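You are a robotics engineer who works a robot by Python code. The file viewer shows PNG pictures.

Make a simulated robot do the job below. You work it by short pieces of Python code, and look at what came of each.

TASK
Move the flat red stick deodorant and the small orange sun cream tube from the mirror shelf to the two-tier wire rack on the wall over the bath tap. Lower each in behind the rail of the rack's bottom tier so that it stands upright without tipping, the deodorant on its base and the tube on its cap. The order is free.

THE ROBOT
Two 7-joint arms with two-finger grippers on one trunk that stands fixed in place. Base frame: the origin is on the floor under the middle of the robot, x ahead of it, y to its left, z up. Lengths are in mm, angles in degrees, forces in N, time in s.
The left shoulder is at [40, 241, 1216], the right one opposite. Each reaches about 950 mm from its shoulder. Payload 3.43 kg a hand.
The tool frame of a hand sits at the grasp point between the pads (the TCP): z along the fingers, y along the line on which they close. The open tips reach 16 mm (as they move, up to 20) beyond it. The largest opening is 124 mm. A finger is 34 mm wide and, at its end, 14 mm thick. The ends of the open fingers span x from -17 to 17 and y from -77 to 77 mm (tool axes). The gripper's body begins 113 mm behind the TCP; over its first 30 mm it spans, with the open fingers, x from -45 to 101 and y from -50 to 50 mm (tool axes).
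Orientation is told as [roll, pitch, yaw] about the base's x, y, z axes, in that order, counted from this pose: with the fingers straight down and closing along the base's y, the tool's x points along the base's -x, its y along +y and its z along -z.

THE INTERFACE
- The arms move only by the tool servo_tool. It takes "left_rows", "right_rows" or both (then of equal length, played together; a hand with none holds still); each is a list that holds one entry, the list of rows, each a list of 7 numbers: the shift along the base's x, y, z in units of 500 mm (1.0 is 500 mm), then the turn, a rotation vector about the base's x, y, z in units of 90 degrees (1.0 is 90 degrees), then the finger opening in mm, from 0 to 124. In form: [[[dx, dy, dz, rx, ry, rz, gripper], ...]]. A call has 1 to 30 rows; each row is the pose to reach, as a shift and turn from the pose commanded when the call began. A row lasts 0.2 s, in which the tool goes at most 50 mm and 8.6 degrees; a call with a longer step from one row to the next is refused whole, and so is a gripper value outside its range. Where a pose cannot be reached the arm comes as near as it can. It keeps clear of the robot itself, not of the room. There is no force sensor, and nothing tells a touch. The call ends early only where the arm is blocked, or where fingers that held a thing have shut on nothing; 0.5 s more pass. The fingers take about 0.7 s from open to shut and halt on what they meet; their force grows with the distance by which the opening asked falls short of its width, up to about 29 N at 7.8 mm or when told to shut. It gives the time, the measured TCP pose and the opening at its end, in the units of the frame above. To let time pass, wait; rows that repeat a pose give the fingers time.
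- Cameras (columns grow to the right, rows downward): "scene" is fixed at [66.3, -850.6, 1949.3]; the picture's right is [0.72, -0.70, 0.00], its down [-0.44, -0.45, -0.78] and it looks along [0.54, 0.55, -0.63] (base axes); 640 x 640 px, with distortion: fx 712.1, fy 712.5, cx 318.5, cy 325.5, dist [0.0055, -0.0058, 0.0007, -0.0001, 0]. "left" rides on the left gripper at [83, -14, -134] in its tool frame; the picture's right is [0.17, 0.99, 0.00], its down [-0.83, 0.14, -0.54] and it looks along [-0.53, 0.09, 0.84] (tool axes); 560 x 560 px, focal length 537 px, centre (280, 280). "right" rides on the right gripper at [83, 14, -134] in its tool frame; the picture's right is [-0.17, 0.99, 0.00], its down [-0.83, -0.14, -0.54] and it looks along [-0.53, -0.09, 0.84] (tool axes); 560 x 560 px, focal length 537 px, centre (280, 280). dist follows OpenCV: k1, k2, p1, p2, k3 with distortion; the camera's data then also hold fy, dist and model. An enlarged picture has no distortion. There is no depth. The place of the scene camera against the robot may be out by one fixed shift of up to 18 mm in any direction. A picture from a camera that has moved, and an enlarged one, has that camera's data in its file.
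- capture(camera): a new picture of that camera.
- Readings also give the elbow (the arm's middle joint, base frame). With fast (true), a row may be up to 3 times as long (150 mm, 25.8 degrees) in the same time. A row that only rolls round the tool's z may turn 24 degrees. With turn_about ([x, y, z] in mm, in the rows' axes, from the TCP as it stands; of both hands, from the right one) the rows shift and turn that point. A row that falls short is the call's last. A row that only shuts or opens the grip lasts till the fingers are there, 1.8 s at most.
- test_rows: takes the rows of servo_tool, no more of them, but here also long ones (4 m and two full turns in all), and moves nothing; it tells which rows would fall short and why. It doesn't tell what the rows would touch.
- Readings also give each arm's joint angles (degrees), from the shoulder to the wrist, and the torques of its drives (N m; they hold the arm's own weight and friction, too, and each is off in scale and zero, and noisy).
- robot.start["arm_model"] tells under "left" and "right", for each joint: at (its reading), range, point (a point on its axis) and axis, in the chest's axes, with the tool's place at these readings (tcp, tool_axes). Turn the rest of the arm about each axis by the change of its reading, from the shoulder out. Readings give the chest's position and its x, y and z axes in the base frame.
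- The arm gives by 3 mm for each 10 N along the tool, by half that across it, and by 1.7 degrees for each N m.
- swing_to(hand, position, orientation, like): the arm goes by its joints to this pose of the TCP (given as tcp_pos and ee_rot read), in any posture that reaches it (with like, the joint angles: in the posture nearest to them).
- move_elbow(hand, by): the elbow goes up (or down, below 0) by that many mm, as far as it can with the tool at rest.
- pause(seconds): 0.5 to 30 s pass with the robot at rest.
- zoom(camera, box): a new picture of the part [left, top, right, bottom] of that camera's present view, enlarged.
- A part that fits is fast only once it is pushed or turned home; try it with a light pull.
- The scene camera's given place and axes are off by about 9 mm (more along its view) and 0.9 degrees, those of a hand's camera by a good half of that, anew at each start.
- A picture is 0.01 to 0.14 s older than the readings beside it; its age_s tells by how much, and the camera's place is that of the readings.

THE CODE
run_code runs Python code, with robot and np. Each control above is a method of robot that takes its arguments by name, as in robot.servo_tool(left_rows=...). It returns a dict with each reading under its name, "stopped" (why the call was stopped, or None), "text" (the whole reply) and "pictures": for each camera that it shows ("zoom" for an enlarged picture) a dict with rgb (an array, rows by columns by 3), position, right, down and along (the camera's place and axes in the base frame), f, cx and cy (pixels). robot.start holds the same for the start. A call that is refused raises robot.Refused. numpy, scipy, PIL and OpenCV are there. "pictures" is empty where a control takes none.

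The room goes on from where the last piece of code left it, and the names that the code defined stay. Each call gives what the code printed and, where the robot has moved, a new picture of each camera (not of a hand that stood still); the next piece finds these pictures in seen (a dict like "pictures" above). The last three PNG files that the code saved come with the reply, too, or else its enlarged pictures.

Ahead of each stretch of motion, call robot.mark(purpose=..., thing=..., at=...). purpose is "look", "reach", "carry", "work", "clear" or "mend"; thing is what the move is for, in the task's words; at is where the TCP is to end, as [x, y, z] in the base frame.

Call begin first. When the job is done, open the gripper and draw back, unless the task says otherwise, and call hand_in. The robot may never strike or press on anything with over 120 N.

Request:
begin()

```text
The code runs in /workdir/runs/start0.
clock: 0.0
left_tcp_pos: [414.6, 45.3, 1456.4]
left_ee_rot: [0.1, 0.0, -13.0]
left_opening: 123.9
left_joint angles: [147.9, 9.2, -101.3, 57.7, -112.6, 163.9, 149.0]
left_joint torques: [17.02, 4.01, 3.3, -3.95, 0.07, -0.02, 0.05]
left_elbow: [240.6, 268.4, 1523.3]
right_tcp_pos: [290.3, -178.2, 1434.3]
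right_ee_rot: [0.1, 0.0, -13.0]
right_opening: 123.8
right_joint angles: [157.1, 36.3, -97.9, 92.2, -140.2, -160.4, 151.3]
right_joint torques: [5.95, -2.51, 4.25, -5.15, 0.01, 0.03, -0.02]
right_elbow: [168.1, -432.8, 1500.7]
chest position: [0.2, 0.1, 1215.6]
chest axes: [[1.0, 0.0, 0.0], [0.0, 1.0, 0.0], [0.0, 0.0, 1.0]]
at 0 s; pictures: scene, right, left
```

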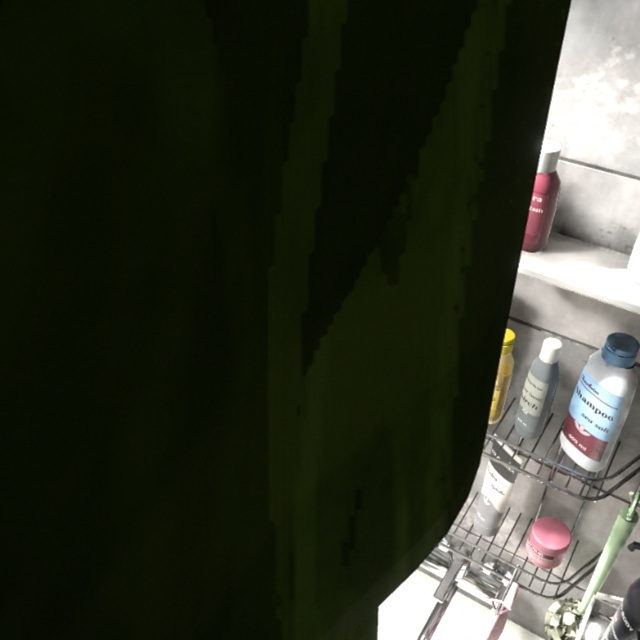

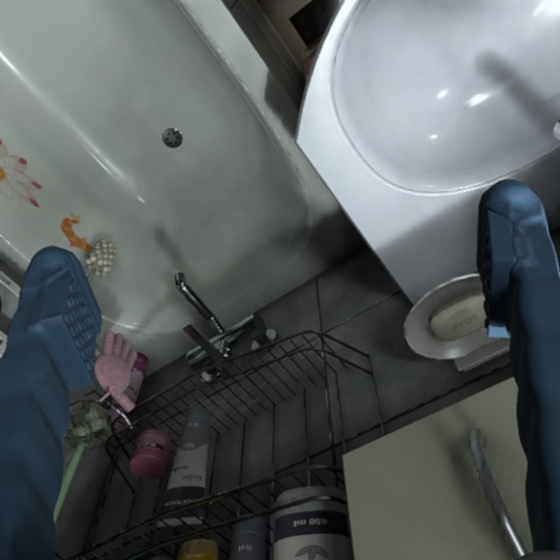

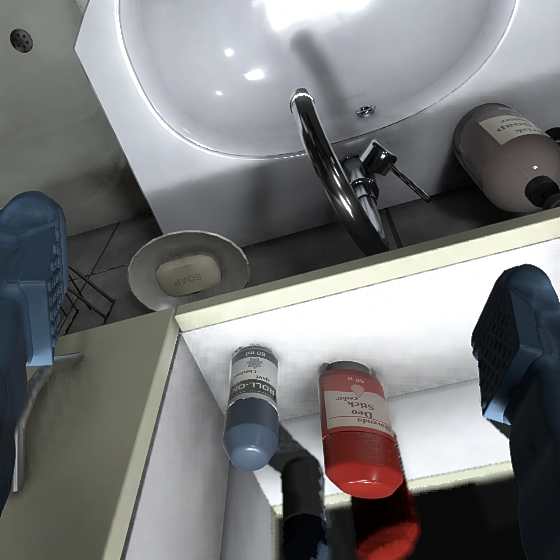

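```python
import pprint
s=robot.start
for k,v in s.items():
    if k not in('pictures',): 
        print(k, v)
for c,p in s['pictures'].items():
    print(c,{k:v for k,v in p.items() if k!='rgb'})
from PIL import Image
for c in ['left','right']:
    Image.fromarray(s['pictures'][c]['rgb']).rotate(180).resize((1120,1120),Image.LANCZOS).save(c+'0.png')
z=robot.zoom(camera='scene',box=[370,370,640,640])
print({k:v for k,v in z['pictures']['zoom'].items() if k!='rgb'}, z['pictures']['zoom']['rgb'].shape)
Image.fromarray(z['pictures']['zoom']['rgb']).save('z.png')
```

```text
stopped None
text clock: 0.0
left_tcp_pos: [414.6, 45.3, 1456.4]
left_ee_rot: [0.1, 0.0, -13.0]
left_opening: 123.9
left_joint angles: [147.9, 9.2, -101.3, 57.7, -112.6, 163.9, 149.0]
left_joint torques: [17.02, 4.01, 3.3, -3.95, 0.07, -0.02, 0.05]
left_elbow: [240.6, 268.4, 1523.3]
right_tcp_pos: [290.3, -178.2, 1434.3]
right_ee_rot: [0.1, 0.0, -13.0]
right_opening: 123.8
right_joint angles: [157.1, 36.3, -97.9, 92.2, -140.2, -160.4, 151.3]
right_joint torques: [5.95, -2.51, 4.25, -5.15, 0.01, 0.03, -0.02]
right_elbow: [168.1, -432.8, 1500.7]
chest position: [0.2, 0.1, 1215.6]
chest axes: [[1.0, 0.0, 0.0], [0.0, 1.0, 0.0], [0.0, 0.0, 1.0]]
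clock 0.0
left_tcp_pos [414.6, 45.3, 1456.4]
left_ee_rot [0.1, 0.0, -13.0]
left_opening 123.9
left_joint angles [147.9, 9.2, -101.3, 57.7, -112.6, 163.9, 149.0]
left_joint torques [17.02, 4.01, 3.3, -3.95, 0.07, -0.02, 0.05]
left_elbow [240.6, 268.4, 1523.3]
right_tcp_pos [290.3, -178.2, 1434.3]
right_ee_rot [0.1, 0.0, -13.0]
right_opening 123.8
right_joint angles [157.1, 36.3, -97.9, 92.2, -140.2, -160.4, 151.3]
right_joint torques [5.95, -2.51, 4.25, -5.15, 0.01, 0.03, -0.02]
right_elbow [168.1, -432.8, 1500.7]
chest position [0.2, 0.1, 1215.6]
chest axes [[1.0, 0.0, 0.0], [0.0, 1.0, 0.0], [0.0, 0.0, 1.0]]
arm_model {'left': {'at': [147.88, 9.18, -101.29, 57.68, -112.58, 163.86, 148.98], 'range': [[-66.0, 170.0], [-23.0, 147.0], [-147.0, 147.0], [2.0, 144.0], [-164.0, 164.0], [-164.0, 164.0], [-172.0, 172.0]], 'point': [[40.0, 168.3, 0.0], [40.0, 241.2, 0.0], [97.7, 258.8, 91.9], [240.0, 269.5, 307.1], [302.0, 211.8, 378.9], [413.1, 46.0, 485.4], [413.2, 46.0, 430.4]], 'axis': [[0.0, -1.0, 0.0], [-0.8469, 0.0, 0.5317], [-0.5249, -0.1596, -0.8361], [0.8139, 0.1933, -0.5479], [-0.4911, 0.7328, -0.471], [-0.268, 0.8239, 0.4994], [-0.0007, 0.0007, 1.0]], 'slides': [False, False, False, False, False, False, False], 'tcp': [413.3, 45.8, 240.4], 'tool_axes': [[-0.9743, 0.2252, -0.0008], [0.2252, 0.9743, -0.0006], [0.0007, -0.0007, -1.0]]}, 'right': {'at': [157.15, 36.34, -97.94, 92.24, -140.21, -160.43, 151.28], 'range': [[-66.0, 170.0], [-23.0, 147.0], [-147.0, 147.0], [2.0, 144.0], [-164.0, 164.0], [-164.0, 164.0], [-172.0, 172.0]], 'point': [[40.0, -168.4, 0.0], [40.0, -241.3, 0.0], [74.4, -306.4, 81.6], [165.7, -433.4, 287.1], [212.4, -363.5, 359.6], [289.9, -177.9, 463.2], [290.0, -177.9, 408.2]], 'axis': [[0.0, -1.0, 0.0], [0.9215, 0.0, -0.3883], [0.3128, -0.5925, 0.7423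], [-0.8809, 0.1113, 0.4601], [0.3428, 0.8203, 0.4578], [0.5766, 0.6471, -0.4988], [0.0009, 0.0013, -1.0]], 'slides': [False, False, False, False, False, False, False], 'tcp': [290.1, -177.6, 218.2], 'tool_axes': [[-0.9744, 0.2248, -0.0006], [0.2248, 0.9744, 0.0015], [0.0009, 0.0013, -1.0]]}}
scene {'position': array([  66.3, -850.6, 1949.3]), 'right': array([ 0.7155, -0.6986,  0.    ]), 'down': array([-0.4415, -0.4521, -0.7751]), 'along': array([ 0.5415,  0.5545, -0.6319]), 'f': 712.1, 'cx': 318.5, 'cy': 325.5, 'fy': 712.5, 'dist': array([ 0.0055, -0.0058,  0.0007, -0.0001,  0.    ]), 'model': 'radial', 'age_s': 0.024}
right {'position': array([ 210.6, -145.6, 1567.7]), 'right': array([3.826e-01, 9.240e-01, 5.000e-04]), 'down': array([ 0.7781, -0.3225,  0.539 ]), 'along': array([ 0.4981, -0.2058, -0.8423]), 'f': 536.8, 'cx': 280.0, 'cy': 280.0, 'age_s': 0.045}
left {'position': array([ 328.5,   51.2, 1589.4]), 'right': array([6.060e-02, 9.982e-01, 8.000e-04]), 'down': array([ 0.8396, -0.0515,  0.5407]), 'along': array([ 0.5398, -0.032 , -0.8412]), 'f': 536.8, 'cx': 280.0, 'cy': 280.0, 'age_s': 0.041}
{'position': array([  66.3, -850.6, 1949.3]), 'right': array([ 0.7155, -0.6986,  0.    ]), 'down': array([-0.4415, -0.4521, -0.7751]), 'along': array([ 0.5415,  0.5545, -0.6319]), 'f': 1689.3, 'cx': -122.0, 'cy': -104.8, 'age_s': 0.024} (640, 640, 3)
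at 0 s; pictures: left0.png, right0.png, z.png
```

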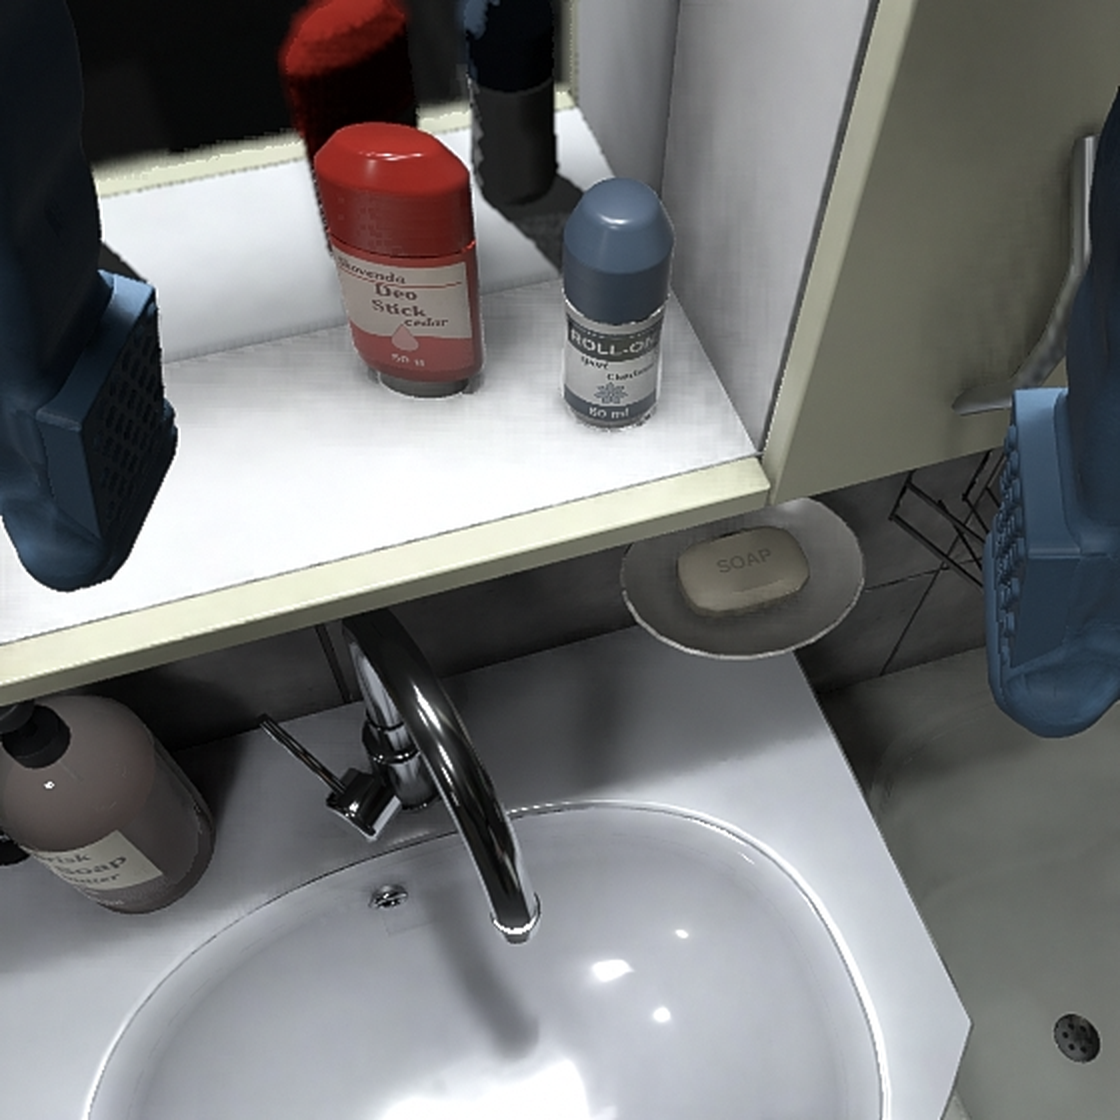

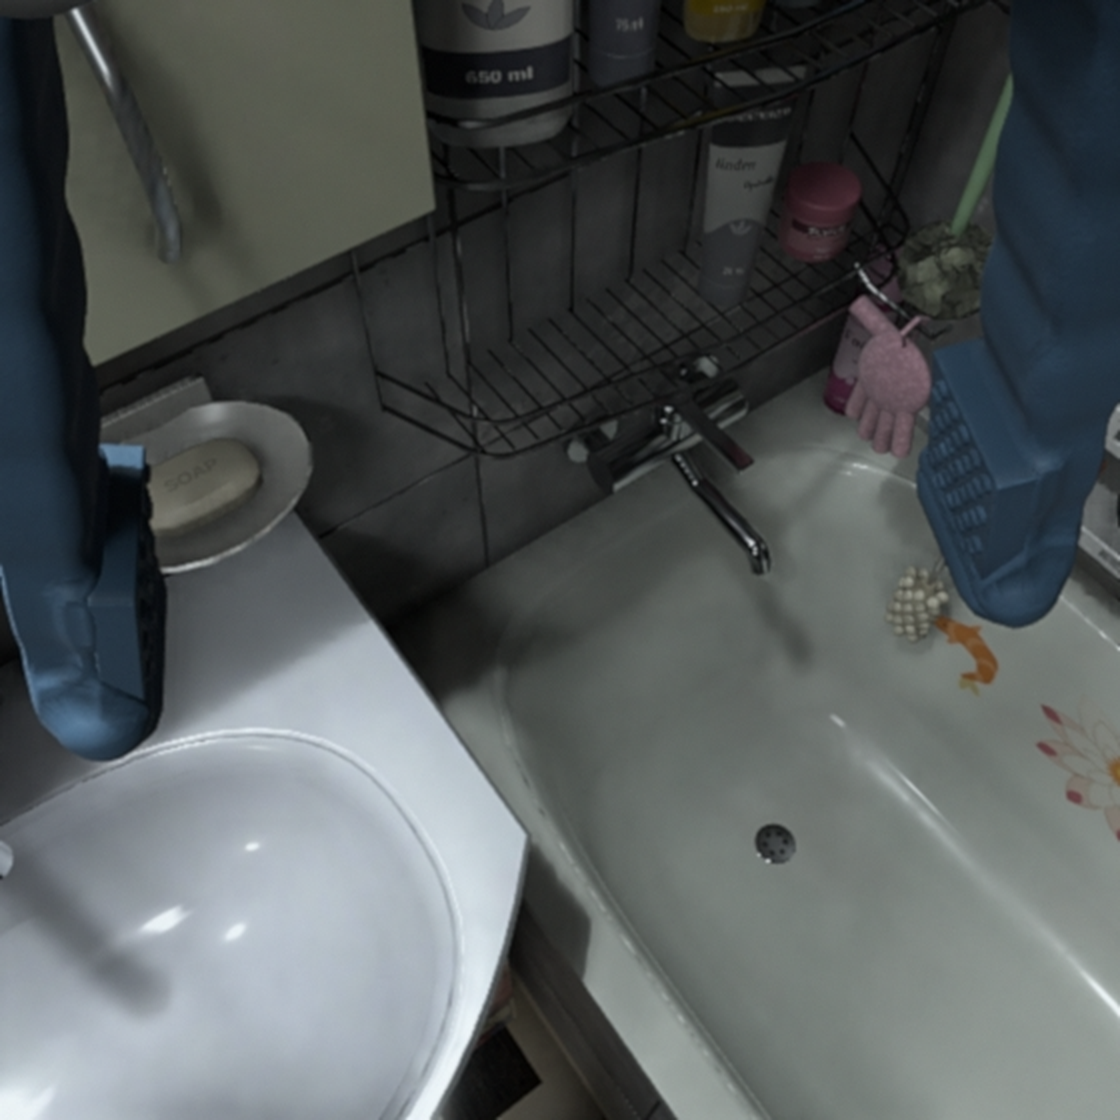

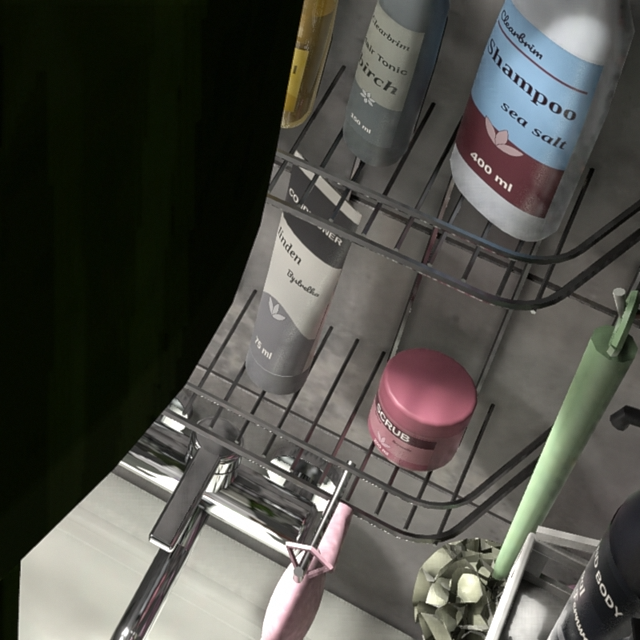

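```python
import cv2
from scipy.spatial.transform import Rotation as Rot
from PIL import Image, ImageDraw
np.set_printoptions(precision=1,suppress=True)
def ray(p,u,v):
    x=(u-p['cx'])/p['f']; y=(v-p['cy'])/p.get('fy',p['f'])
    if 'dist' in p:
        K=np.array([[p['f'],0,p['cx']],[0,p['fy'],p['cy']],[0,0,1]])
        x,y=cv2.undistortPoints(np.array([[[u,v]]],float),K,np.array(p['dist']))[0,0]
    d=p['right']*x+p['down']*y+p['along']
    return np.array(p['position'],float),d/np.linalg.norm(d)
def proj(p,P):
    d=np.array(P,float)-p['position']
    z=d@p['along']
    return np.stack([p['cx']+p['f']*(d@p['right'])/z,p['cy']+p.get('fy',p['f'])*(d@p['down'])/z],-1)
def tri(*rays):
    A=np.zeros((3,3));b=np.zeros(3)
    for o,d in rays:
        M=np.eye(3)-np.outer(d,d);A+=M;b+=M@o
    P=np.linalg.solve(A,b)
    return P,[round(float(np.linalg.norm(np.cross(P-o,d))),1) for o,d in rays]
def atz(r,z):
    o,d=r;return o+d*(z-o[2])/d[2]
def flip(p):
    q=dict(p);h,w=p['rgb'].shape[:2]
    q['rgb']=np.ascontiguousarray(p['rgb'][::-1,::-1]);q['right']=-p['right'];q['down']=-p['down']
    q['cx']=w-1-p['cx'];q['cy']=h-1-p['cy'];return q
def gam(a,g):
    return (255*(a/255.)**g).astype(np.uint8)
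def show(p,name,g=1.0,sc=1,pts=None):
    im=Image.fromarray(gam(p['rgb'],g))
    if sc!=1: im=im.resize((int(im.width*sc),int(im.height*sc)),Image.LANCZOS)
    if pts is not None:
        d=ImageDraw.Draw(im)
        for P in pts:
            u,v=(proj(p,P)+.5)*sc;d.ellipse([u-2,v-2,u+2,v+2],outline=(0,255,0))
    im.save(name)
def zf(cam,box):
    # box given in flipped picture coords
    l,t,r,b=box
    return flip(robot.zoom(camera=cam,box=[560-r,560-b,560-l,560-t])['pictures']['zoom'])
L0=flip(s['pictures']['left']);R0=flip(s['pictures']['right']);S0=s['pictures']['scene'];SZ0=z['pictures']['zoom']
RZ1=zf('right',[160,100,340,280]);show(RZ1,'a.png',.55,1.5)
RZ2=zf('right',[300,10,480,190]);show(RZ2,'b.png',.55,1.5)
LZ1=zf('left',[370,180,520,330]);show(LZ1,'c.png',.55,1.5)
print(RZ1['rgb'].shape)
print('sink corner',tri(ray(L0,485,511),ray(R0,264,417)))
print('drain',tri(ray(L0,538,519),ray(R0,387,421)))
print('soap',tri(ray(L0,372,280),ray(R0,95,237)))
```

```text
(560, 560, 3)
sink corner (array([ 433. , -215.4,  860.1]), [0.3, 0.3])
drain (array([ 495.4, -551.6,  260.1]), [1.2, 1.2])
soap (array([ 685.3,  -87.1, 1018.6]), [0.8, 0.8])
at 0 s; pictures: a.png, b.png, c.png
```

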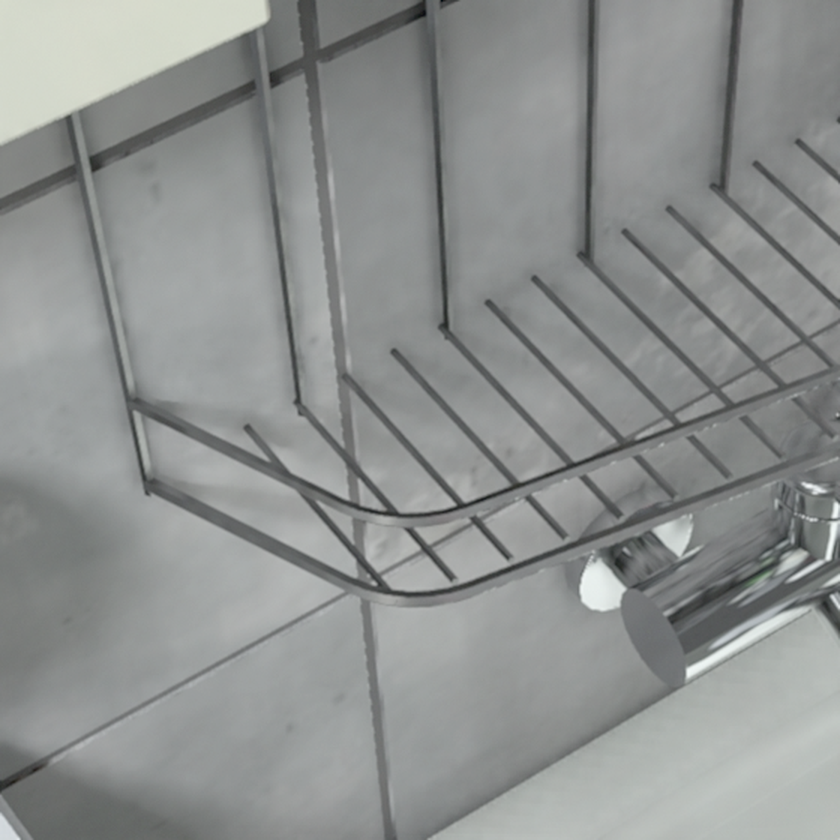

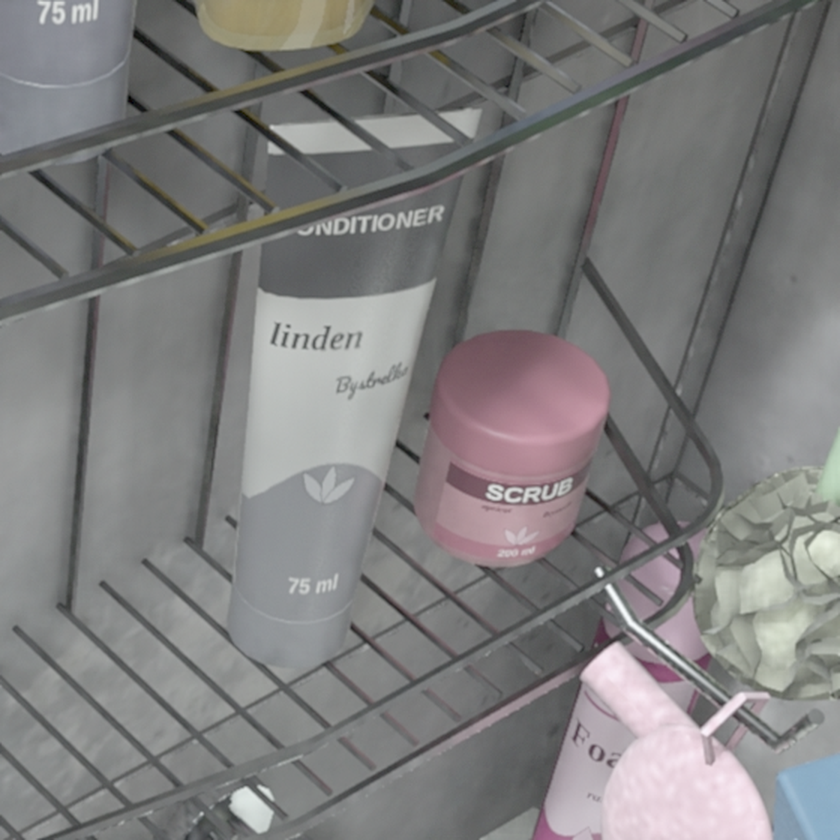

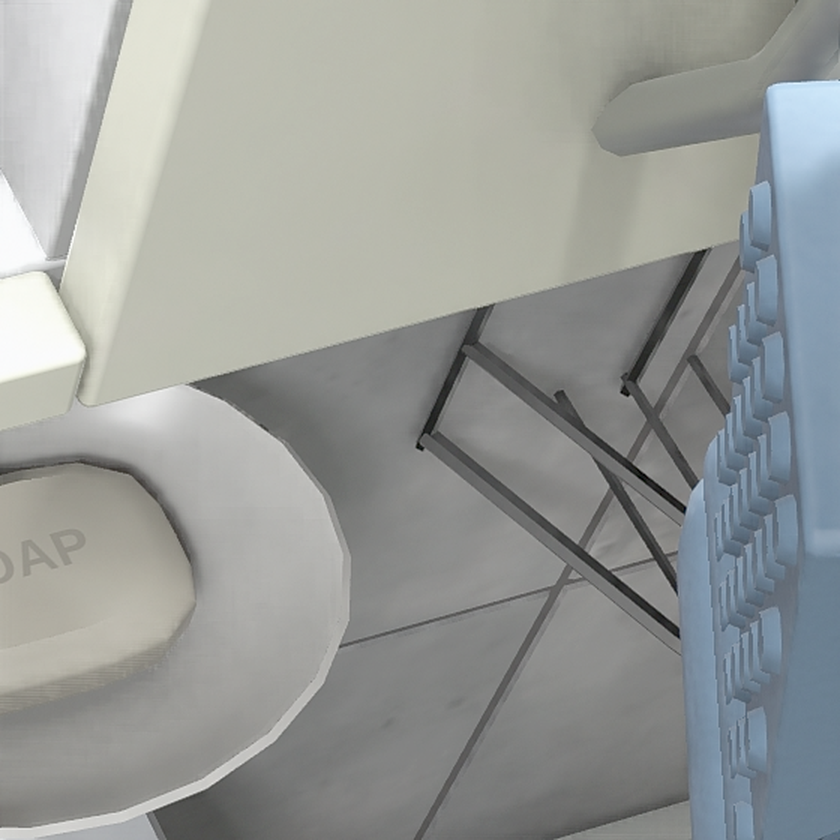

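```python
def rs(p,U,V,sc=1.5): return ray(p,(U+.5)/sc-.5,(V+.5)/sc-.5)
print('rail back-left',tri(rs(LZ1,467,347),rs(RZ1,133,403)))
print('floor back-left',tri(rs(LZ1,424,437),rs(RZ1,148,483)))
print('wire1 back',tri(rs(LZ1,559,393),rs(RZ1,247,426)))
print('wire2 back',tri(rs(LZ1,626,377),rs(RZ1,297,402)))
print('wire3 back',tri(rs(LZ1,692,357),rs(RZ1,345,376)))
print('tile cross',tri(rs(LZ1,564,583),rs(RZ1,364,588)))
print('scrub top',tri(rs(SZ0,428,387,1),rs(RZ2,521,386)))
print('cond top left',tri(rs(SZ0,296,152,1),rs(RZ2,270,126)))
print('cond top right',tri(rs(SZ0,361,210,1),rs(RZ2,481,108)))
print('cond leaf',tri(rs(SZ0,276,312,1),rs(RZ2,327,488)))
print('hook top',tri(rs(SZ0,351,463,1),rs(RZ2,599,571)))
print('handle bottom',tri(rs(LZ1,605,125),rs(R0,170,258,2)))
print('cab door bottom edge; left view corner ray',rs(LZ1,85,405))
LZ2=zf('left',[140,40,400,300]);show(LZ2,'a.png',1.3,2)
RZ3=zf('right',[170,0,370,200]);show(RZ3,'b.png',.55,1.5)
SZ1=robot.zoom(camera='scene',box=[400,130,640,370])['pictures']['zoom'];show(SZ1,'c.png')
```

```text
rail back-left (array([ 787.2, -232.6,  951.4]), [1.2, 1.2])
floor back-left (array([ 787. , -231.8,  911.3]), [0.7, 0.7])
wire1 back (array([ 797.6, -271.4,  913.1]), [1.2, 1.2])
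wire2 back (array([ 801.7, -291.2,  913.1]), [1.4, 1.4])
wire3 back (array([ 806.7, -310.9,  913.6]), [1.7, 1.7])
tile cross (array([ 805.4, -309.4,  796.9]), [2.2, 2.2])
scrub top (array([ 801.3, -628.4,  985.2]), [7.2, 7.2])
cond top left (array([ 789.6, -503.6, 1124.8]), [5.4, 5.4])
cond top right (array([ 772.8, -562.8, 1128. ]), [3.3, 3.3])
cond leaf (array([ 764.1, -528.4, 1003.4]), [5.8, 5.8])
hook top (array([ 727.7, -620.7,  965.7]), [6.2, 6.2])
handle bottom (array([ 610.6, -129. , 1247.8]), [3.1, 3.1])
cab door bottom edge; left view corner ray (array([ 328.5,   51.2, 1589.4]), array([ 0.6, -0.2, -0.8]))
at 0 s; pictures: a.png, b.png, c.png
```

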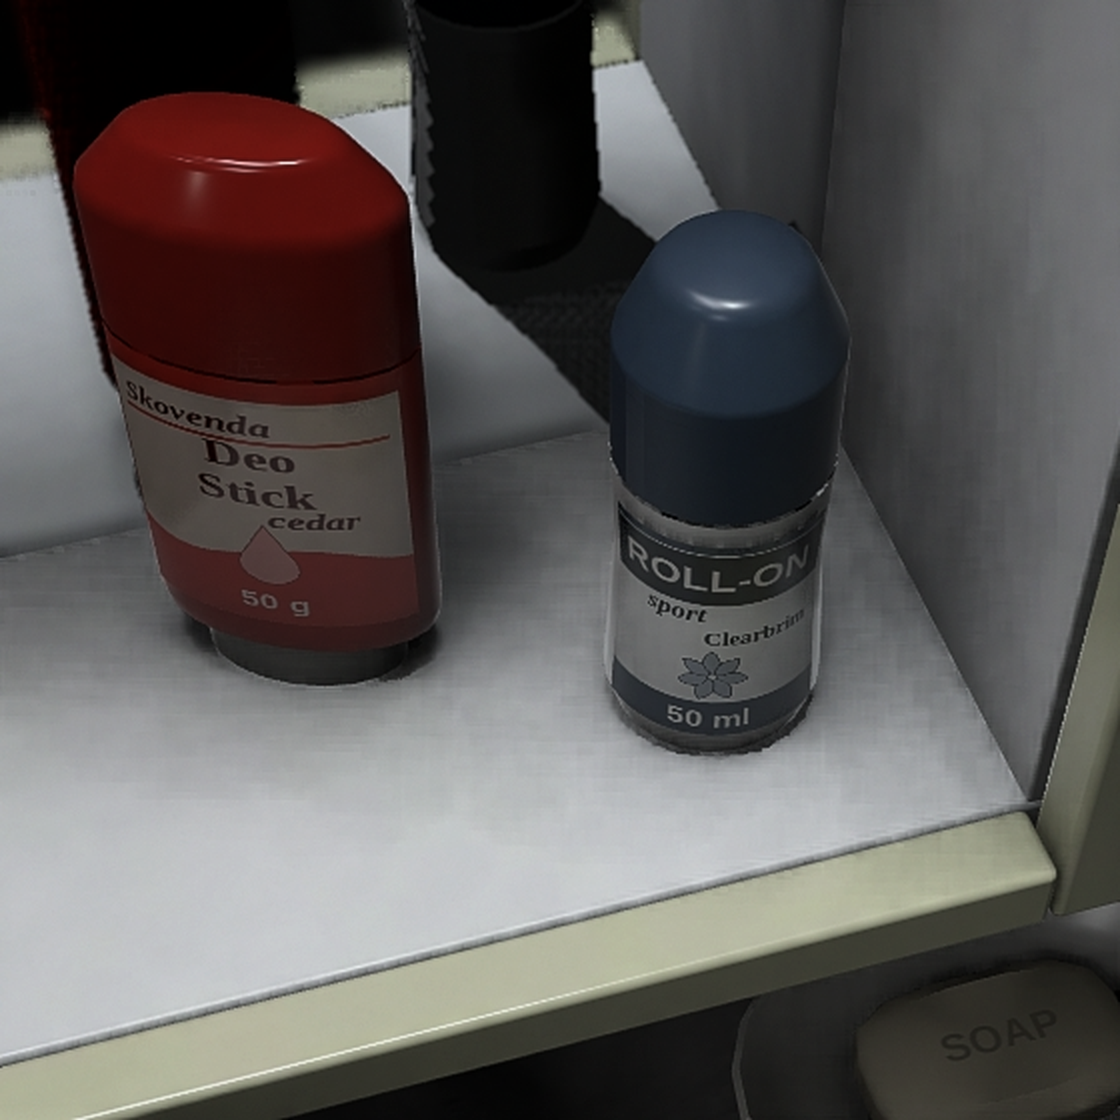

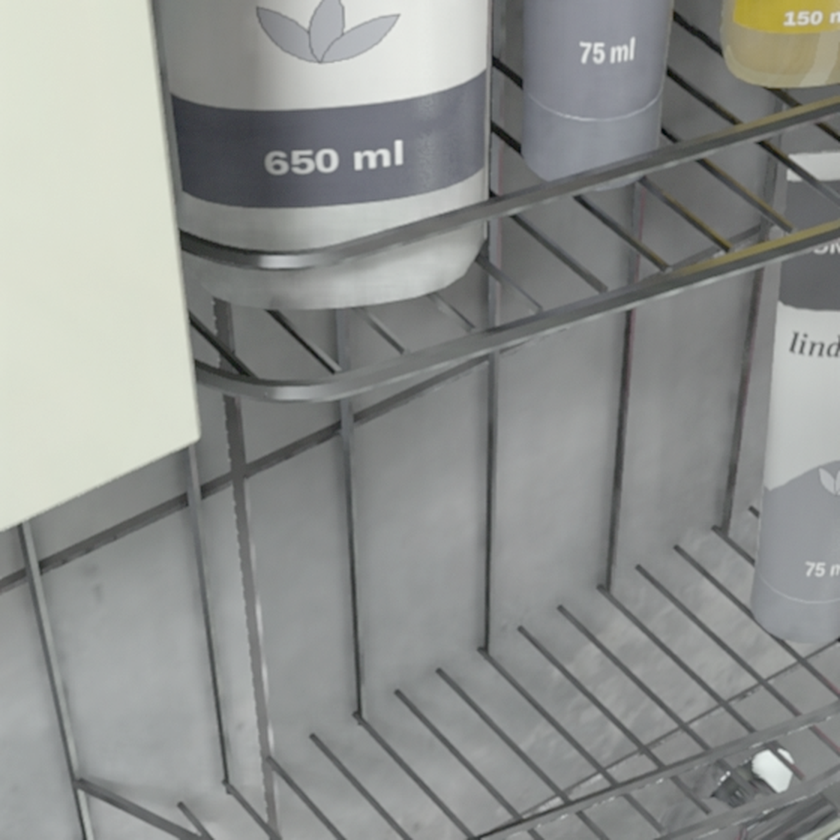

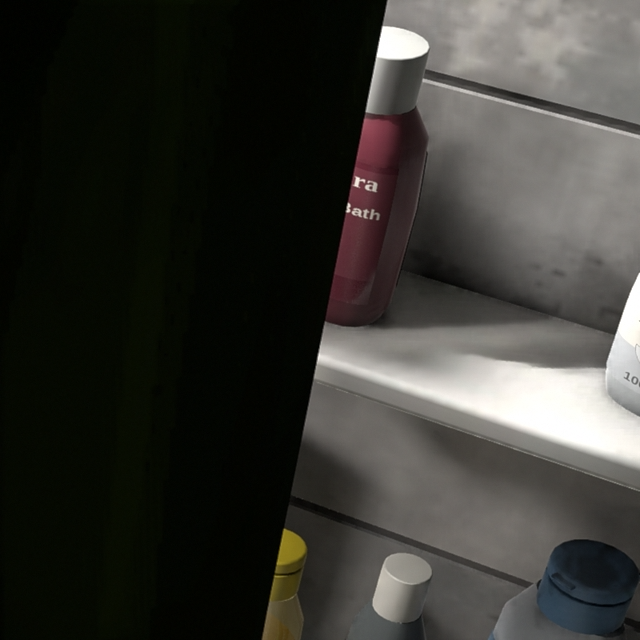

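```python
np.set_printoptions(precision=2,suppress=True)
def plane(r1,r2):
    n=np.cross(r1[1],r2[1]);n/=np.linalg.norm(n);return n,n@r1[0]
def hit(r,pl):
    n,c=pl;o,d=r;return o+d*(c-n@o)/(n@d)
def hdir(r1,r2):
    a=atz(r1,1000);b=atz(r2,1000);d=b-a;return np.degrees(np.arctan2(d[1],d[0]))
print('door edge L',hdir(rs(LZ1,95,405),rs(LZ1,735,241)))
print('door edge R',hdir(rs(R0,95,363,2),rs(R0,434,210,2)))
print('shelf edge',hdir(rs(L0,0,643,2),rs(L0,755,455,2)), hdir(rs(LZ2,0,1064,2),rs(LZ2,1020,811,2)))
print('wires back',hdir(rs(RZ1,247,426),rs(RZ1,797,142)))
print('wire dir',hdir(rs(RZ1,565,538),rs(RZ1,393,350)))
plR=plane(rs(R0,95,363,2),rs(R0,434,210,2))
print('door corner L',hit(rs(LZ1,88,406),plR),hit(rs(LZ1,735,241),plR))
plL=plane(rs(LZ1,95,405),rs(LZ1,735,241))
print('door corner R',hit(rs(RZ1,268,24),plL))
```

```text
door edge L -76.56052002855382
door edge R -77.29418543463943
shelf edge -76.49053074741417 -76.55304318023484
wires back -76.82605367812943
wire dir 12.878762575235864
door corner L [ 597.68  -58.09 1205.37] [ 626.14 -170.37 1202.58]
door corner R [ 647.82 -257.42 1201.18]
at 0 s; pictures: none, as the robot has not moved
```

```python
np.set_printoptions(precision=1,suppress=True)
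YAW=13.1
Rw=Rot.from_euler('z',YAW,degrees=True).as_matrix()
W=lambda P: np.array(P,float)@Rw   # base->wall
B=lambda P: np.array(P,float)@Rw.T
def atu(r,u): return hit(r,(Rw[:,0],u))
print('wall',W([805.4,-309.4,796.9]),'wire1',W([797.6,-271.4,913.1]),'door',W([597.68,-58.09,1205.37]),W([647.82,-257.42,1201.18]),'handle',W([610.6,-129,1247.8]))
print('shelf front top',W(atu(rs(LZ2,1055,872,2),568)),'bot',W(atu(rs(LZ2,1047,912,2),568)))
for zz in (1220,):
    print('shelf back',W(atz(rs(LZ2,520,447,2),zz)),'side',W(atz(rs(LZ2,940,630,2),zz)))
    print('deo base front',W(atz(rs(LZ2,320,684,2),zz)),W(atz(rs(LZ2,213,640,2),zz)),W(atz(rs(LZ2,408,655,2),zz)))
    print('rollon base front',W(atz(rs(LZ2,705,752,2),zz)))
zf0=913
for nm,U,V in [('w1b',247,426),('w2b',297,402),('w3b',345,376),('w4b',393,350),('w5b',442,326),('w6b',488,301),('w7b',534,277),('w8b',580,254),('w9b',624,230),('w10b',668,207),('w11b',712,185),('w12b',756,162),('w13b',797,141),('w2f',454,579),('w3f',511,559),('w4f',565,538),('w5f',621,517),('w6f',675,496),('w7f',728,476),('w8f',780,457),('front',600,543)]:
    print(nm,W(atz(rs(RZ1,U,V),zf0)))
print('rail',W(atz(rs(RZ1,600,455),953)),W(atz(rs(RZ1,400,520),953)))
print('cond base',W(atz(rs(RZ2,290,640),915)))
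uf=W(atz(rs(RZ1,600,543),zf0))[0]
print('upper tier',W(atu(rs(RZ3,600,304),uf)),W(atu(rs(RZ3,600,178),uf)))
print('tap lever',W(tri(rs(SZ0,160,543,1),rs(R0,745,465,2))[0]))
print('shoulders',W([40,-241,1216]),W([40,241,1216]),'hands',W(s['left_tcp_pos']),W(s['right_tcp_pos']))

AM=s['arm_model'];CH=np.array(s['chest position'])
def fk(hand,q,allp=False):
    m=AM[hand];R=np.eye(3);t=np.zeros(3);pts=[]
    for i in range(7):
        p=np.array(m['point'][i]);a=np.array(m['axis'][i]);a=a/np.linalg.norm(a)
        pts.append(R@p+t+CH)
        Ri=Rot.from_rotvec(a*np.radians(q[i]-m['at'][i])).as_matrix()
        t=t+R@(p-Ri@p);R=R@Ri
    P=R@np.array(m['tcp'])+t+CH;T=R@np.array(m['tool_axes']).T
    return (P,T,np.array(pts)) if allp else (P,T)
R00=np.diag([-1.,1,-1])
def rpy2R(e): return Rot.from_euler('xyz',e,degrees=True).as_matrix()@R00
def R2rpy(R): return Rot.from_matrix(R@R00).as_euler('xyz',degrees=True)
print(fk('right',s['right_joint angles']),rpy2R(s['right_ee_rot']))
```

```text
wall [ 714.3 -483.9  796.9] wire1 [ 715.3 -445.1  913.1] door [ 569.  -192.  1205.4] [ 572.6 -397.6 1201.2] handle [ 565.5 -264.  1247.8]
shelf front top [ 568.  -187.9 1222.8] bot [ 568.  -188.6 1209. ]
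shelf back [ 715.8 -119.3 1220. ] side [ 636.6 -190.5 1220. ]
deo base front [ 659.6  -60.1 1220. ] [ 678.2  -41.  1220. ] [ 662.2  -79.8 1220. ]
rollon base front [ 618.9 -132.  1220. ]
w1b [ 714.1 -444.1  913. ]
w2b [ 713.4 -464.2  913. ]
w3b [ 713.9 -484.5  913. ]
w4b [ 714.5 -505.1  913. ]
w5b [ 714.  -525.7  913. ]
w6b [ 714.5 -546.1  913. ]
w7b [ 714.6 -566.4  913. ]
w8b [ 714.3 -586.8  913. ]
w9b [ 714.9 -607.2  913. ]
w10b [ 715.  -627.5  913. ]
w11b [ 714.8 -647.8  913. ]
w12b [ 714.9 -668.7  913. ]
w13b [ 714.9 -688.3  913. ]
w2f [ 616.5 -464.5  913. ]
w3f [ 612.5 -484.7  913. ]
w4f [ 609.3 -504.7  913. ]
w5f [ 605.7 -525.4  913. ]
w6f [ 602.4 -545.8  913. ]
w7f [ 599.  -565.9  913. ]
w8f [ 595.3 -585.6  913. ]
front [ 600.7 -513.   913. ]
rail [ 604.  -514.7  953. ] [ 619.  -447.1  953. ]
cond base [ 649.1 -704.3  915. ]
upper tier [ 600.7 -544.9 1160.2] [ 600.7 -542.2 1200.6]
tap lever [ 544.3 -663.5  804.8]
shoulders [ -15.7 -243.8 1216. ] [  93.6  225.7 1216. ] hands [ 414.1  -49.8 1456.4] [ 242.4 -239.4 1434.3]
(array([ 290.3, -177.1, 1433.8]), array([[-1. ,  0.2,  0. ],
       [ 0.2,  1. ,  0. ],
       [ 0. ,  0. , -1. ]])) [[-1.   0.2  0. ]
 [ 0.2  1.   0. ]
 [ 0.   0.  -1. ]]
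at 0 s; pictures: none, as the robot has not moved
```

```python
from scipy.optimize import least_squares
def side(yaw,tilt):
    # tool axes in base; yaw relative to wall normal, tilt down, camera on top
    a=np.radians(yaw+YAW);t=np.radians(tilt)
    zt=np.array([np.cos(a)*np.cos(t),np.sin(a)*np.cos(t),-np.sin(t)])
    xt=np.array([np.cos(a)*np.sin(t),np.sin(a)*np.sin(t),np.cos(t)])
    return np.stack([xt,np.cross(zt,xt),zt],1)
def ik(hand,P,R,q0,reg=0.01):
    rg=np.array(AM[hand]['range'])
    def f(q):
        p,T=fk(hand,q)
        return np.r_[p-P,200*Rot.from_matrix(T@R.T).as_rotvec(),reg*(q-q0)]
    r=least_squares(f,np.clip(q0,rg[:,0]+.1,rg[:,1]-.1),bounds=(rg[:,0],rg[:,1]))
    return r.x,np.linalg.norm(r.fun[:6])
rng=np.random.default_rng(0)
def sols(hand,P,R,n=25):
    rg=np.array(AM[hand]['range']);out=[]
    for i in range(n):
        q,e=ik(hand,P,R,rng.uniform(rg[:,0],rg[:,1]))
        if e<1: out.append(q)
    out.sort(key=lambda q:(q[5]>0,q[0]))
    for q in out: print(q.round(0),'elbow',W(fk(hand,q,True)[2][3]).round(0))
print('deo');sols('right',B([671,-61,1290]),side(-25,10))
print('pre');sols('right',B([520,-10,1340]),side(-25,10))
print('rack');sols('right',B([660,-535,985]),side(0,10))
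import inspect
print([m for m in dir(robot) if not m.startswith('_')])
```

```text
deo
[  65.  -23.  -41.   84.    3. -117.  -99.] elbow [ 321. -156. 1097.]
[  65.  -23.  -41.   84.    3. -117.  -99.] elbow [ 321. -156. 1097.]
[ 65. -23. -41.  84. 105. 117.   2.] elbow [ 321. -156. 1097.]
[ 65. -23. -41.  84. 105. 117.   2.] elbow [ 321. -156. 1097.]
[ 65. -23. -41.  84. 105. 117.   2.] elbow [ 321. -156. 1097.]
[ 77. -13. -55.  84. 117. 129.  10.] elbow [ 346. -219. 1152.]
[ 95.  -5. -77.  84. 144. 131.  31.] elbow [ 349. -267. 1255.]
[105.  -3. -88.  84. 161. 125.  46.] elbow [ 338. -272. 1312.]
[ 125.   -7. -111.   84. -164.  105.   74.] elbow [ 293. -241. 1415.]
[ 149.  -23. -139.   84. -123.   70.  102.] elbow [ 208. -130. 1484.]
pre
[ 160.  -15. -116.  102.  110.  -95.  -30.] elbow [ 140. -157. 1537.]
[ 169.  -19. -122.  102.  112.  -81.  -34.] elbow [  98. -120. 1542.]
[124.  -7. -89. 102. 164. 154.  40.] elbow [ 290. -240. 1420.]
[124.  -7. -89. 102. 164. 154.  40.] elbow [ 290. -240. 1420.]
[124.  -7. -89. 102. 164. 154.  40.] elbow [ 290. -240. 1420.]
[124.  -7. -89. 102. 164. 154.  40.] elbow [ 290. -240. 1420.]
[ 138.   -8. -100.  102. -164.  129.   68.] elbow [ 241. -223. 1478.]
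[ 138.   -8. -100.  102. -164.  129.   68.] elbow [ 241. -223. 1478.]
[ 144.   -9. -104.  102. -153.  119.   76.] elbow [ 214. -209. 1500.]
[ 164.  -17. -119.  102. -122.   89.   96.] elbow [ 121. -141. 1541.]
rack
[ 25.  24.   3.  86.  63. -43. 163.] elbow [ 118. -428.  927.]
[  30.   43.  -23.   86.   52.  -23. -172.] elbow [  87. -516.  990.]
[ 35.  -3.  35.  86.  59. -70. 143.] elbow [ 208. -295.  928.]
[  43.   55.  -50.   86.   15.  -13. -123.] elbow [  87. -560. 1059.]
[ 43. -12.  51.  86.  54. -79. 134.] elbow [ 252. -253.  963.]
[ 48. -15.  59.  86.  52. -84. 129.] elbow [ 272. -237.  987.]
[ 55.  59. -69.  86. -17. -14. -81.] elbow [  95. -575. 1100.]
[ 76. -20. 101.  86.  33. -94. 104.] elbow [ 340. -225. 1126.]
[  82.   59. -110.   86.  -42.  -25.  -33.] elbow [ 123. -582. 1177.]
[  84.   58. -112.   86.  -42.  -26.  -31.] elbow [ 125. -582. 1180.]
[103.  -3. 145.  86.   3. -88.  66.] elbow [ 339. -324. 1274.]
[104.  -2. 147.  86.   1. -86.  64.] elbow [ 335. -333. 1280.]
[ 104.   48. -147.   86.  -41.  -42.   -4.] elbow [ 173. -557. 1253.]
[  28.   39.  -16.   86. -137.   28.  -14.] elbow [  91. -497.  971.]
[  30.   44.  -25.   86. -140.   22.   -0.] elbow [  86. -521.  996.]
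[  37.   51.  -39.   86. -153.   16.   25.] elbow [  85. -547. 1032.]
[ 51.  58. -64.  86. 164.  13.  82.] elbow [  92. -572. 1089.]
[ 68.  60. -88.  86. 136.  18. 118.] elbow [ 106. -582. 1136.]
[  68.  -21.   88.   86.  164.   93. -123.] elbow [ 326. -218. 1083.]
[ 70.  60. -91.  86. 134.  19. 121.] elbow [ 108. -582. 1142.]
['Refused', 'start']
at 0 s; pictures: none, as the robot has not moved
```

```python
from scipy.spatial.transform import Slerp
cmd={h:[np.array(s[h+'_tcp_pos'],float),rpy2R(s[h+'_ee_rot']),124.0] for h in('left','right')}
last=s
def torows(hand,poses):
    P0,R0_,g=cmd[hand];rows=[]
    for P,R,g in poses:
        rv=Rot.from_matrix(R@R0_.T).as_rotvec(degrees=True)
        rows.append([float(x) for x in np.r_[(P-P0)/500,rv/90,g]])
    return [rows]
def steps(hand,poses):
    pr=cmd[hand];o=[]
    for p in poses:
        o.append((np.linalg.norm(p[0]-pr[0]),np.degrees(Rot.from_matrix(p[1]@pr[1].T).magnitude())));pr=p
    return np.array(o)
def ease(n,k=0.25):
    # trapezoid speed profile
    t=(np.arange(n)+.5)/n;v=np.minimum(1,np.minimum(t,1-t)/k);return np.cumsum(v)/v.sum()
def line(a,b,n,k=.25):
    sl=Slerp([0,1],Rot.from_matrix([a[1],b[1]]))
    return [(a[0]+(b[0]-a[0])*t,sl(min(t,1)).as_matrix(),a[2]+(b[2]-a[2])*t) for t in ease(n,k)]
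def simq(hand,poses,q=None,every=1):
    q=np.array(last[hand+'_joint angles'] if q is None else q,float)
    for i,(P,R,g) in enumerate(poses):
        q,e=ik(hand,P,R,q,0.02)
        pts=fk(hand,q,True)[2]
        if i%every==0 or i==len(poses)-1: print(i,'tcp',W(P).round(0),q.round(0),'e%.1f'%e,'elb',W(pts[3]).round(0),'wr',W(pts[5]).round(0))
    return q
def test(**kw):
    r=robot.test_rows(**{h+'_rows':torows(h,p) for h,p in kw.items()});print(r['text'])
def go(**kw):
    global last
    r=robot.servo_tool(**{h+'_rows':torows(h,p) for h,p in kw.items()});last=r
    print('stopped',r['stopped'],'clock',r['clock'])
    for h,p in kw.items():
        cmd[h]=list(p[-1])
        Rm=rpy2R(r[h+'_ee_rot'])
        print(h,'at',W(r[h+'_tcp_pos']),'err',W(np.array(r[h+'_tcp_pos'])-p[-1][0]),'rot err',W(Rot.from_matrix(Rm@p[-1][1].T).as_rotvec(degrees=True)),'open',r[h+'_opening'],'\n q',r[h+'_joint angles'],'elbow',W(r[h+'_elbow']),'tq',r[h+'_joint torques'])
    if r['stopped']: print(r['text'])
    return r
def down(yaw,pitch): return rpy2R([0,-pitch,yaw+YAW])
pl=line(cmd['left'],(B([380,170,1560]),down(-20,25),124),10)
print(steps('left',pl).max(0));simq('left',pl);test(left=pl)
print('soap bottle',W(atz(rs(L0,140,870,2),860)),'tap',W(atz(rs(L0,415,795,2),860)),'shelf left seen',W(atz(rs(L0,0,643,2),1220)))
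```

```text
[32.3  3.4]
0 tcp [ 413.  -44. 1459.] [ 148.   10. -101.   58. -113.  164.  149.] e0.0 elb [ 293.  213. 1524.] wr [ 410.  -43. 1704.]
1 tcp [ 410.  -27. 1467.] [ 149.   13. -100.   61. -113.  163.  151.] e0.0 elb [ 290.  233. 1526.] wr [ 400.  -23. 1712.]
2 tcp [ 406.    2. 1481.] [ 152.   17.  -99.   65. -115.  162.  152.] e0.0 elb [ 282.  263. 1529.] wr [ 382.   12. 1725.]
3 tcp [ 402.   31. 1495.] [ 154.   21.  -98.   68. -115.  162.  153.] e0.0 elb [ 271.  292. 1531.] wr [ 365.   46. 1736.]
4 tcp [ 397.   60. 1508.] [ 157.   25.  -99.   70. -116.  162.  152.] e0.0 elb [ 257.  318. 1532.] wr [ 348.   79. 1747.]
5 tcp [ 393.   89. 1522.] [ 160.   28. -100.   72. -117.  162.  151.] e0.0 elb [ 242.  342. 1531.] wr [ 330.  113. 1758.]
6 tcp [ 388.  118. 1535.] [ 164.   31. -102.   73. -118.  162.  149.] e0.0 elb [ 226.  365. 1529.] wr [ 313.  146. 1767.]
7 tcp [ 384.  147. 1549.] [ 168.   34. -104.   74. -119.  161.  147.] e0.0 elb [ 209.  384. 1527.] wr [ 296.  179. 1776.]
8 tcp [ 381.  164. 1557.] [ 170.   36. -105.   74. -120.  161.  145.] e0.0 elb [ 199.  395. 1524.] wr [ 286.  199. 1780.]
9 tcp [ 380.  170. 1560.] [ 170.   36. -105.   74. -122.  163.  144.] e0.0 elb [ 198.  399. 1523.] wr [ 283.  205. 1782.]
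every row is in reach
soap bottle [620.9 187.3 860. ] tap [619.5  -3.6 860. ] shelf left seen [ 583.9  127.6 1220. ]
at 0 s; pictures: scene
```

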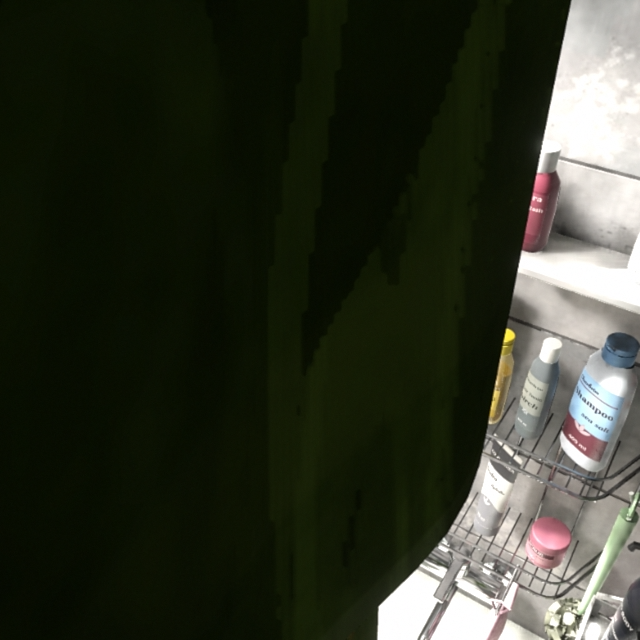

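```python
pl=line(cmd['left'],(B([410,90,1565]),down(-10,27),124),8)
print(steps('left',pl).max(0));simq('left',pl);test(left=pl)
Z=zf('left',[0,0,200,200]);show(Z,'a.png',.6,1.5)
```

```text
[29.5  5.2]
0 tcp [ 414.  -44. 1461.] [ 149.   10. -101.   58. -113.  164.  149.] e0.0 elb [ 292.  213. 1525.] wr [ 409.  -43. 1706.]
1 tcp [ 413.  -27. 1474.] [ 150.   12. -100.   60. -115.  163.  152.] e0.0 elb [ 286.  231. 1529.] wr [ 395.  -21. 1719.]
2 tcp [ 413.   -3. 1493.] [ 152.   16.  -99.   63. -116.  162.  155.] e0.0 elb [ 276.  255. 1534.] wr [ 376.    7. 1735.]
3 tcp [ 412.   20. 1511.] [ 155.   19.  -98.   65. -118.  161.  157.] e0.0 elb [ 264.  276. 1537.] wr [ 356.   34. 1749.]
4 tcp [ 411.   43. 1529.] [ 158.   21.  -98.   66. -120.  160.  158.] e0.0 elb [ 252.  295. 1540.] wr [ 337.   60. 1762.]
5 tcp [ 411.   67. 1547.] [ 160.   23.  -99.   67. -122.  159.  160.] e0.0 elb [ 239.  313. 1542.] wr [ 319.   85. 1773.]
6 tcp [ 410.   84. 1560.] [ 162.   25.  -99.   68. -124.  158.  160.] e0.0 elb [ 230.  325. 1542.] wr [ 305.  103. 1781.]
7 tcp [ 410.   90. 1565.] [ 163.   26.  -99.   68. -124.  158.  161.] e0.0 elb [ 226.  329. 1543.] wr [ 300.  109. 1783.]
every row is in reach
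at 0 s; pictures: scene, a.png
```

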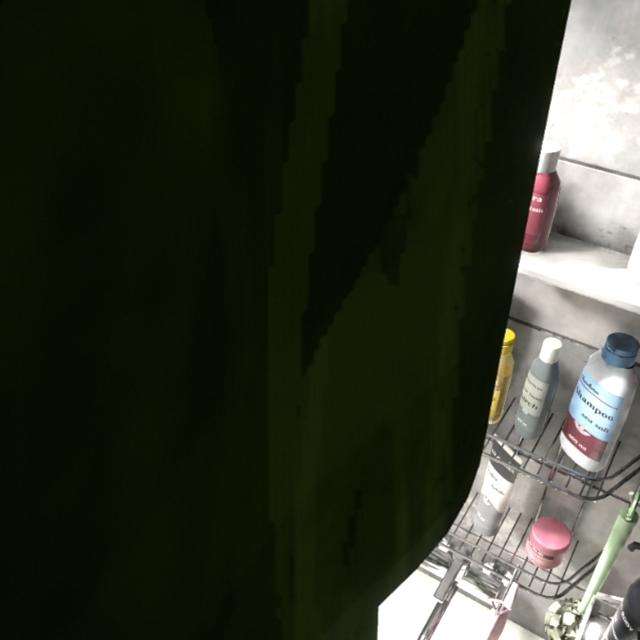

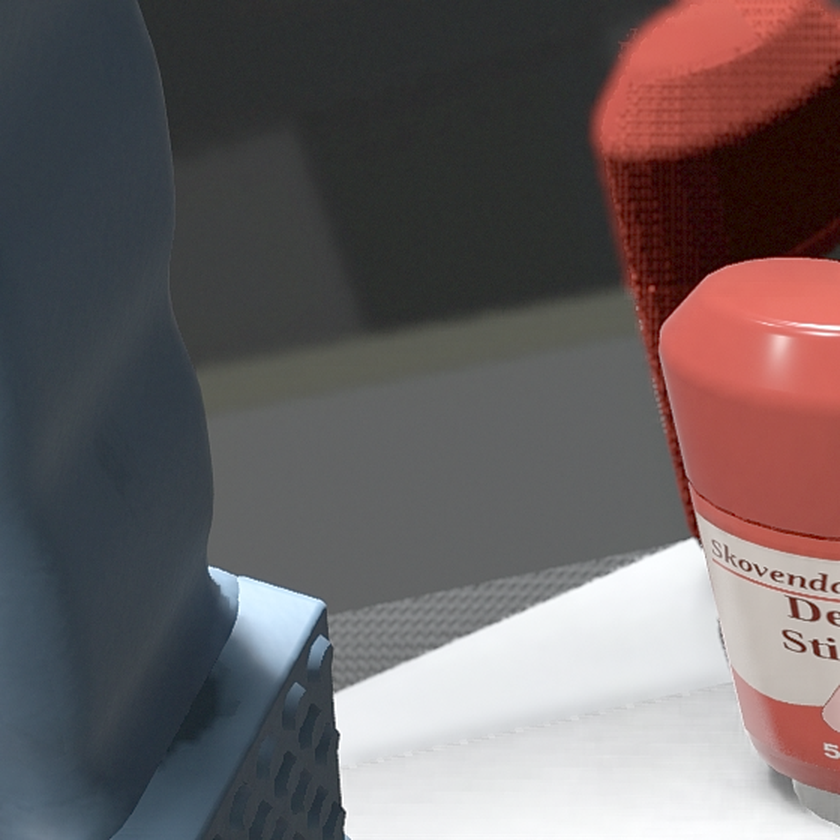

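```python
robot.mark(purpose='look',thing='small orange sun cream tube',at=[float(x) for x in pl[-1][0]])
r=go(left=pl)
L1=flip(robot.capture(camera='left')['pictures']['left']);show(L1,'a.png',.8,2)
```

```text
stopped None clock 2.1
left at [ 408.    92.4 1564.6] err [-2.   2.4 -0.4] rot err [-0.3 -0.2 -0.1] open 123.9 
 q [164.4, 25.9, -101.3, 68.3, -119.6, 154.5, 163.1] elbow [ 217.2  332.2 1539.7] tq [9.64, -2.71, 2.53, -3.58, -0.39, -0.73, 0.09]
at 2 s; pictures: scene, left, a.png
```

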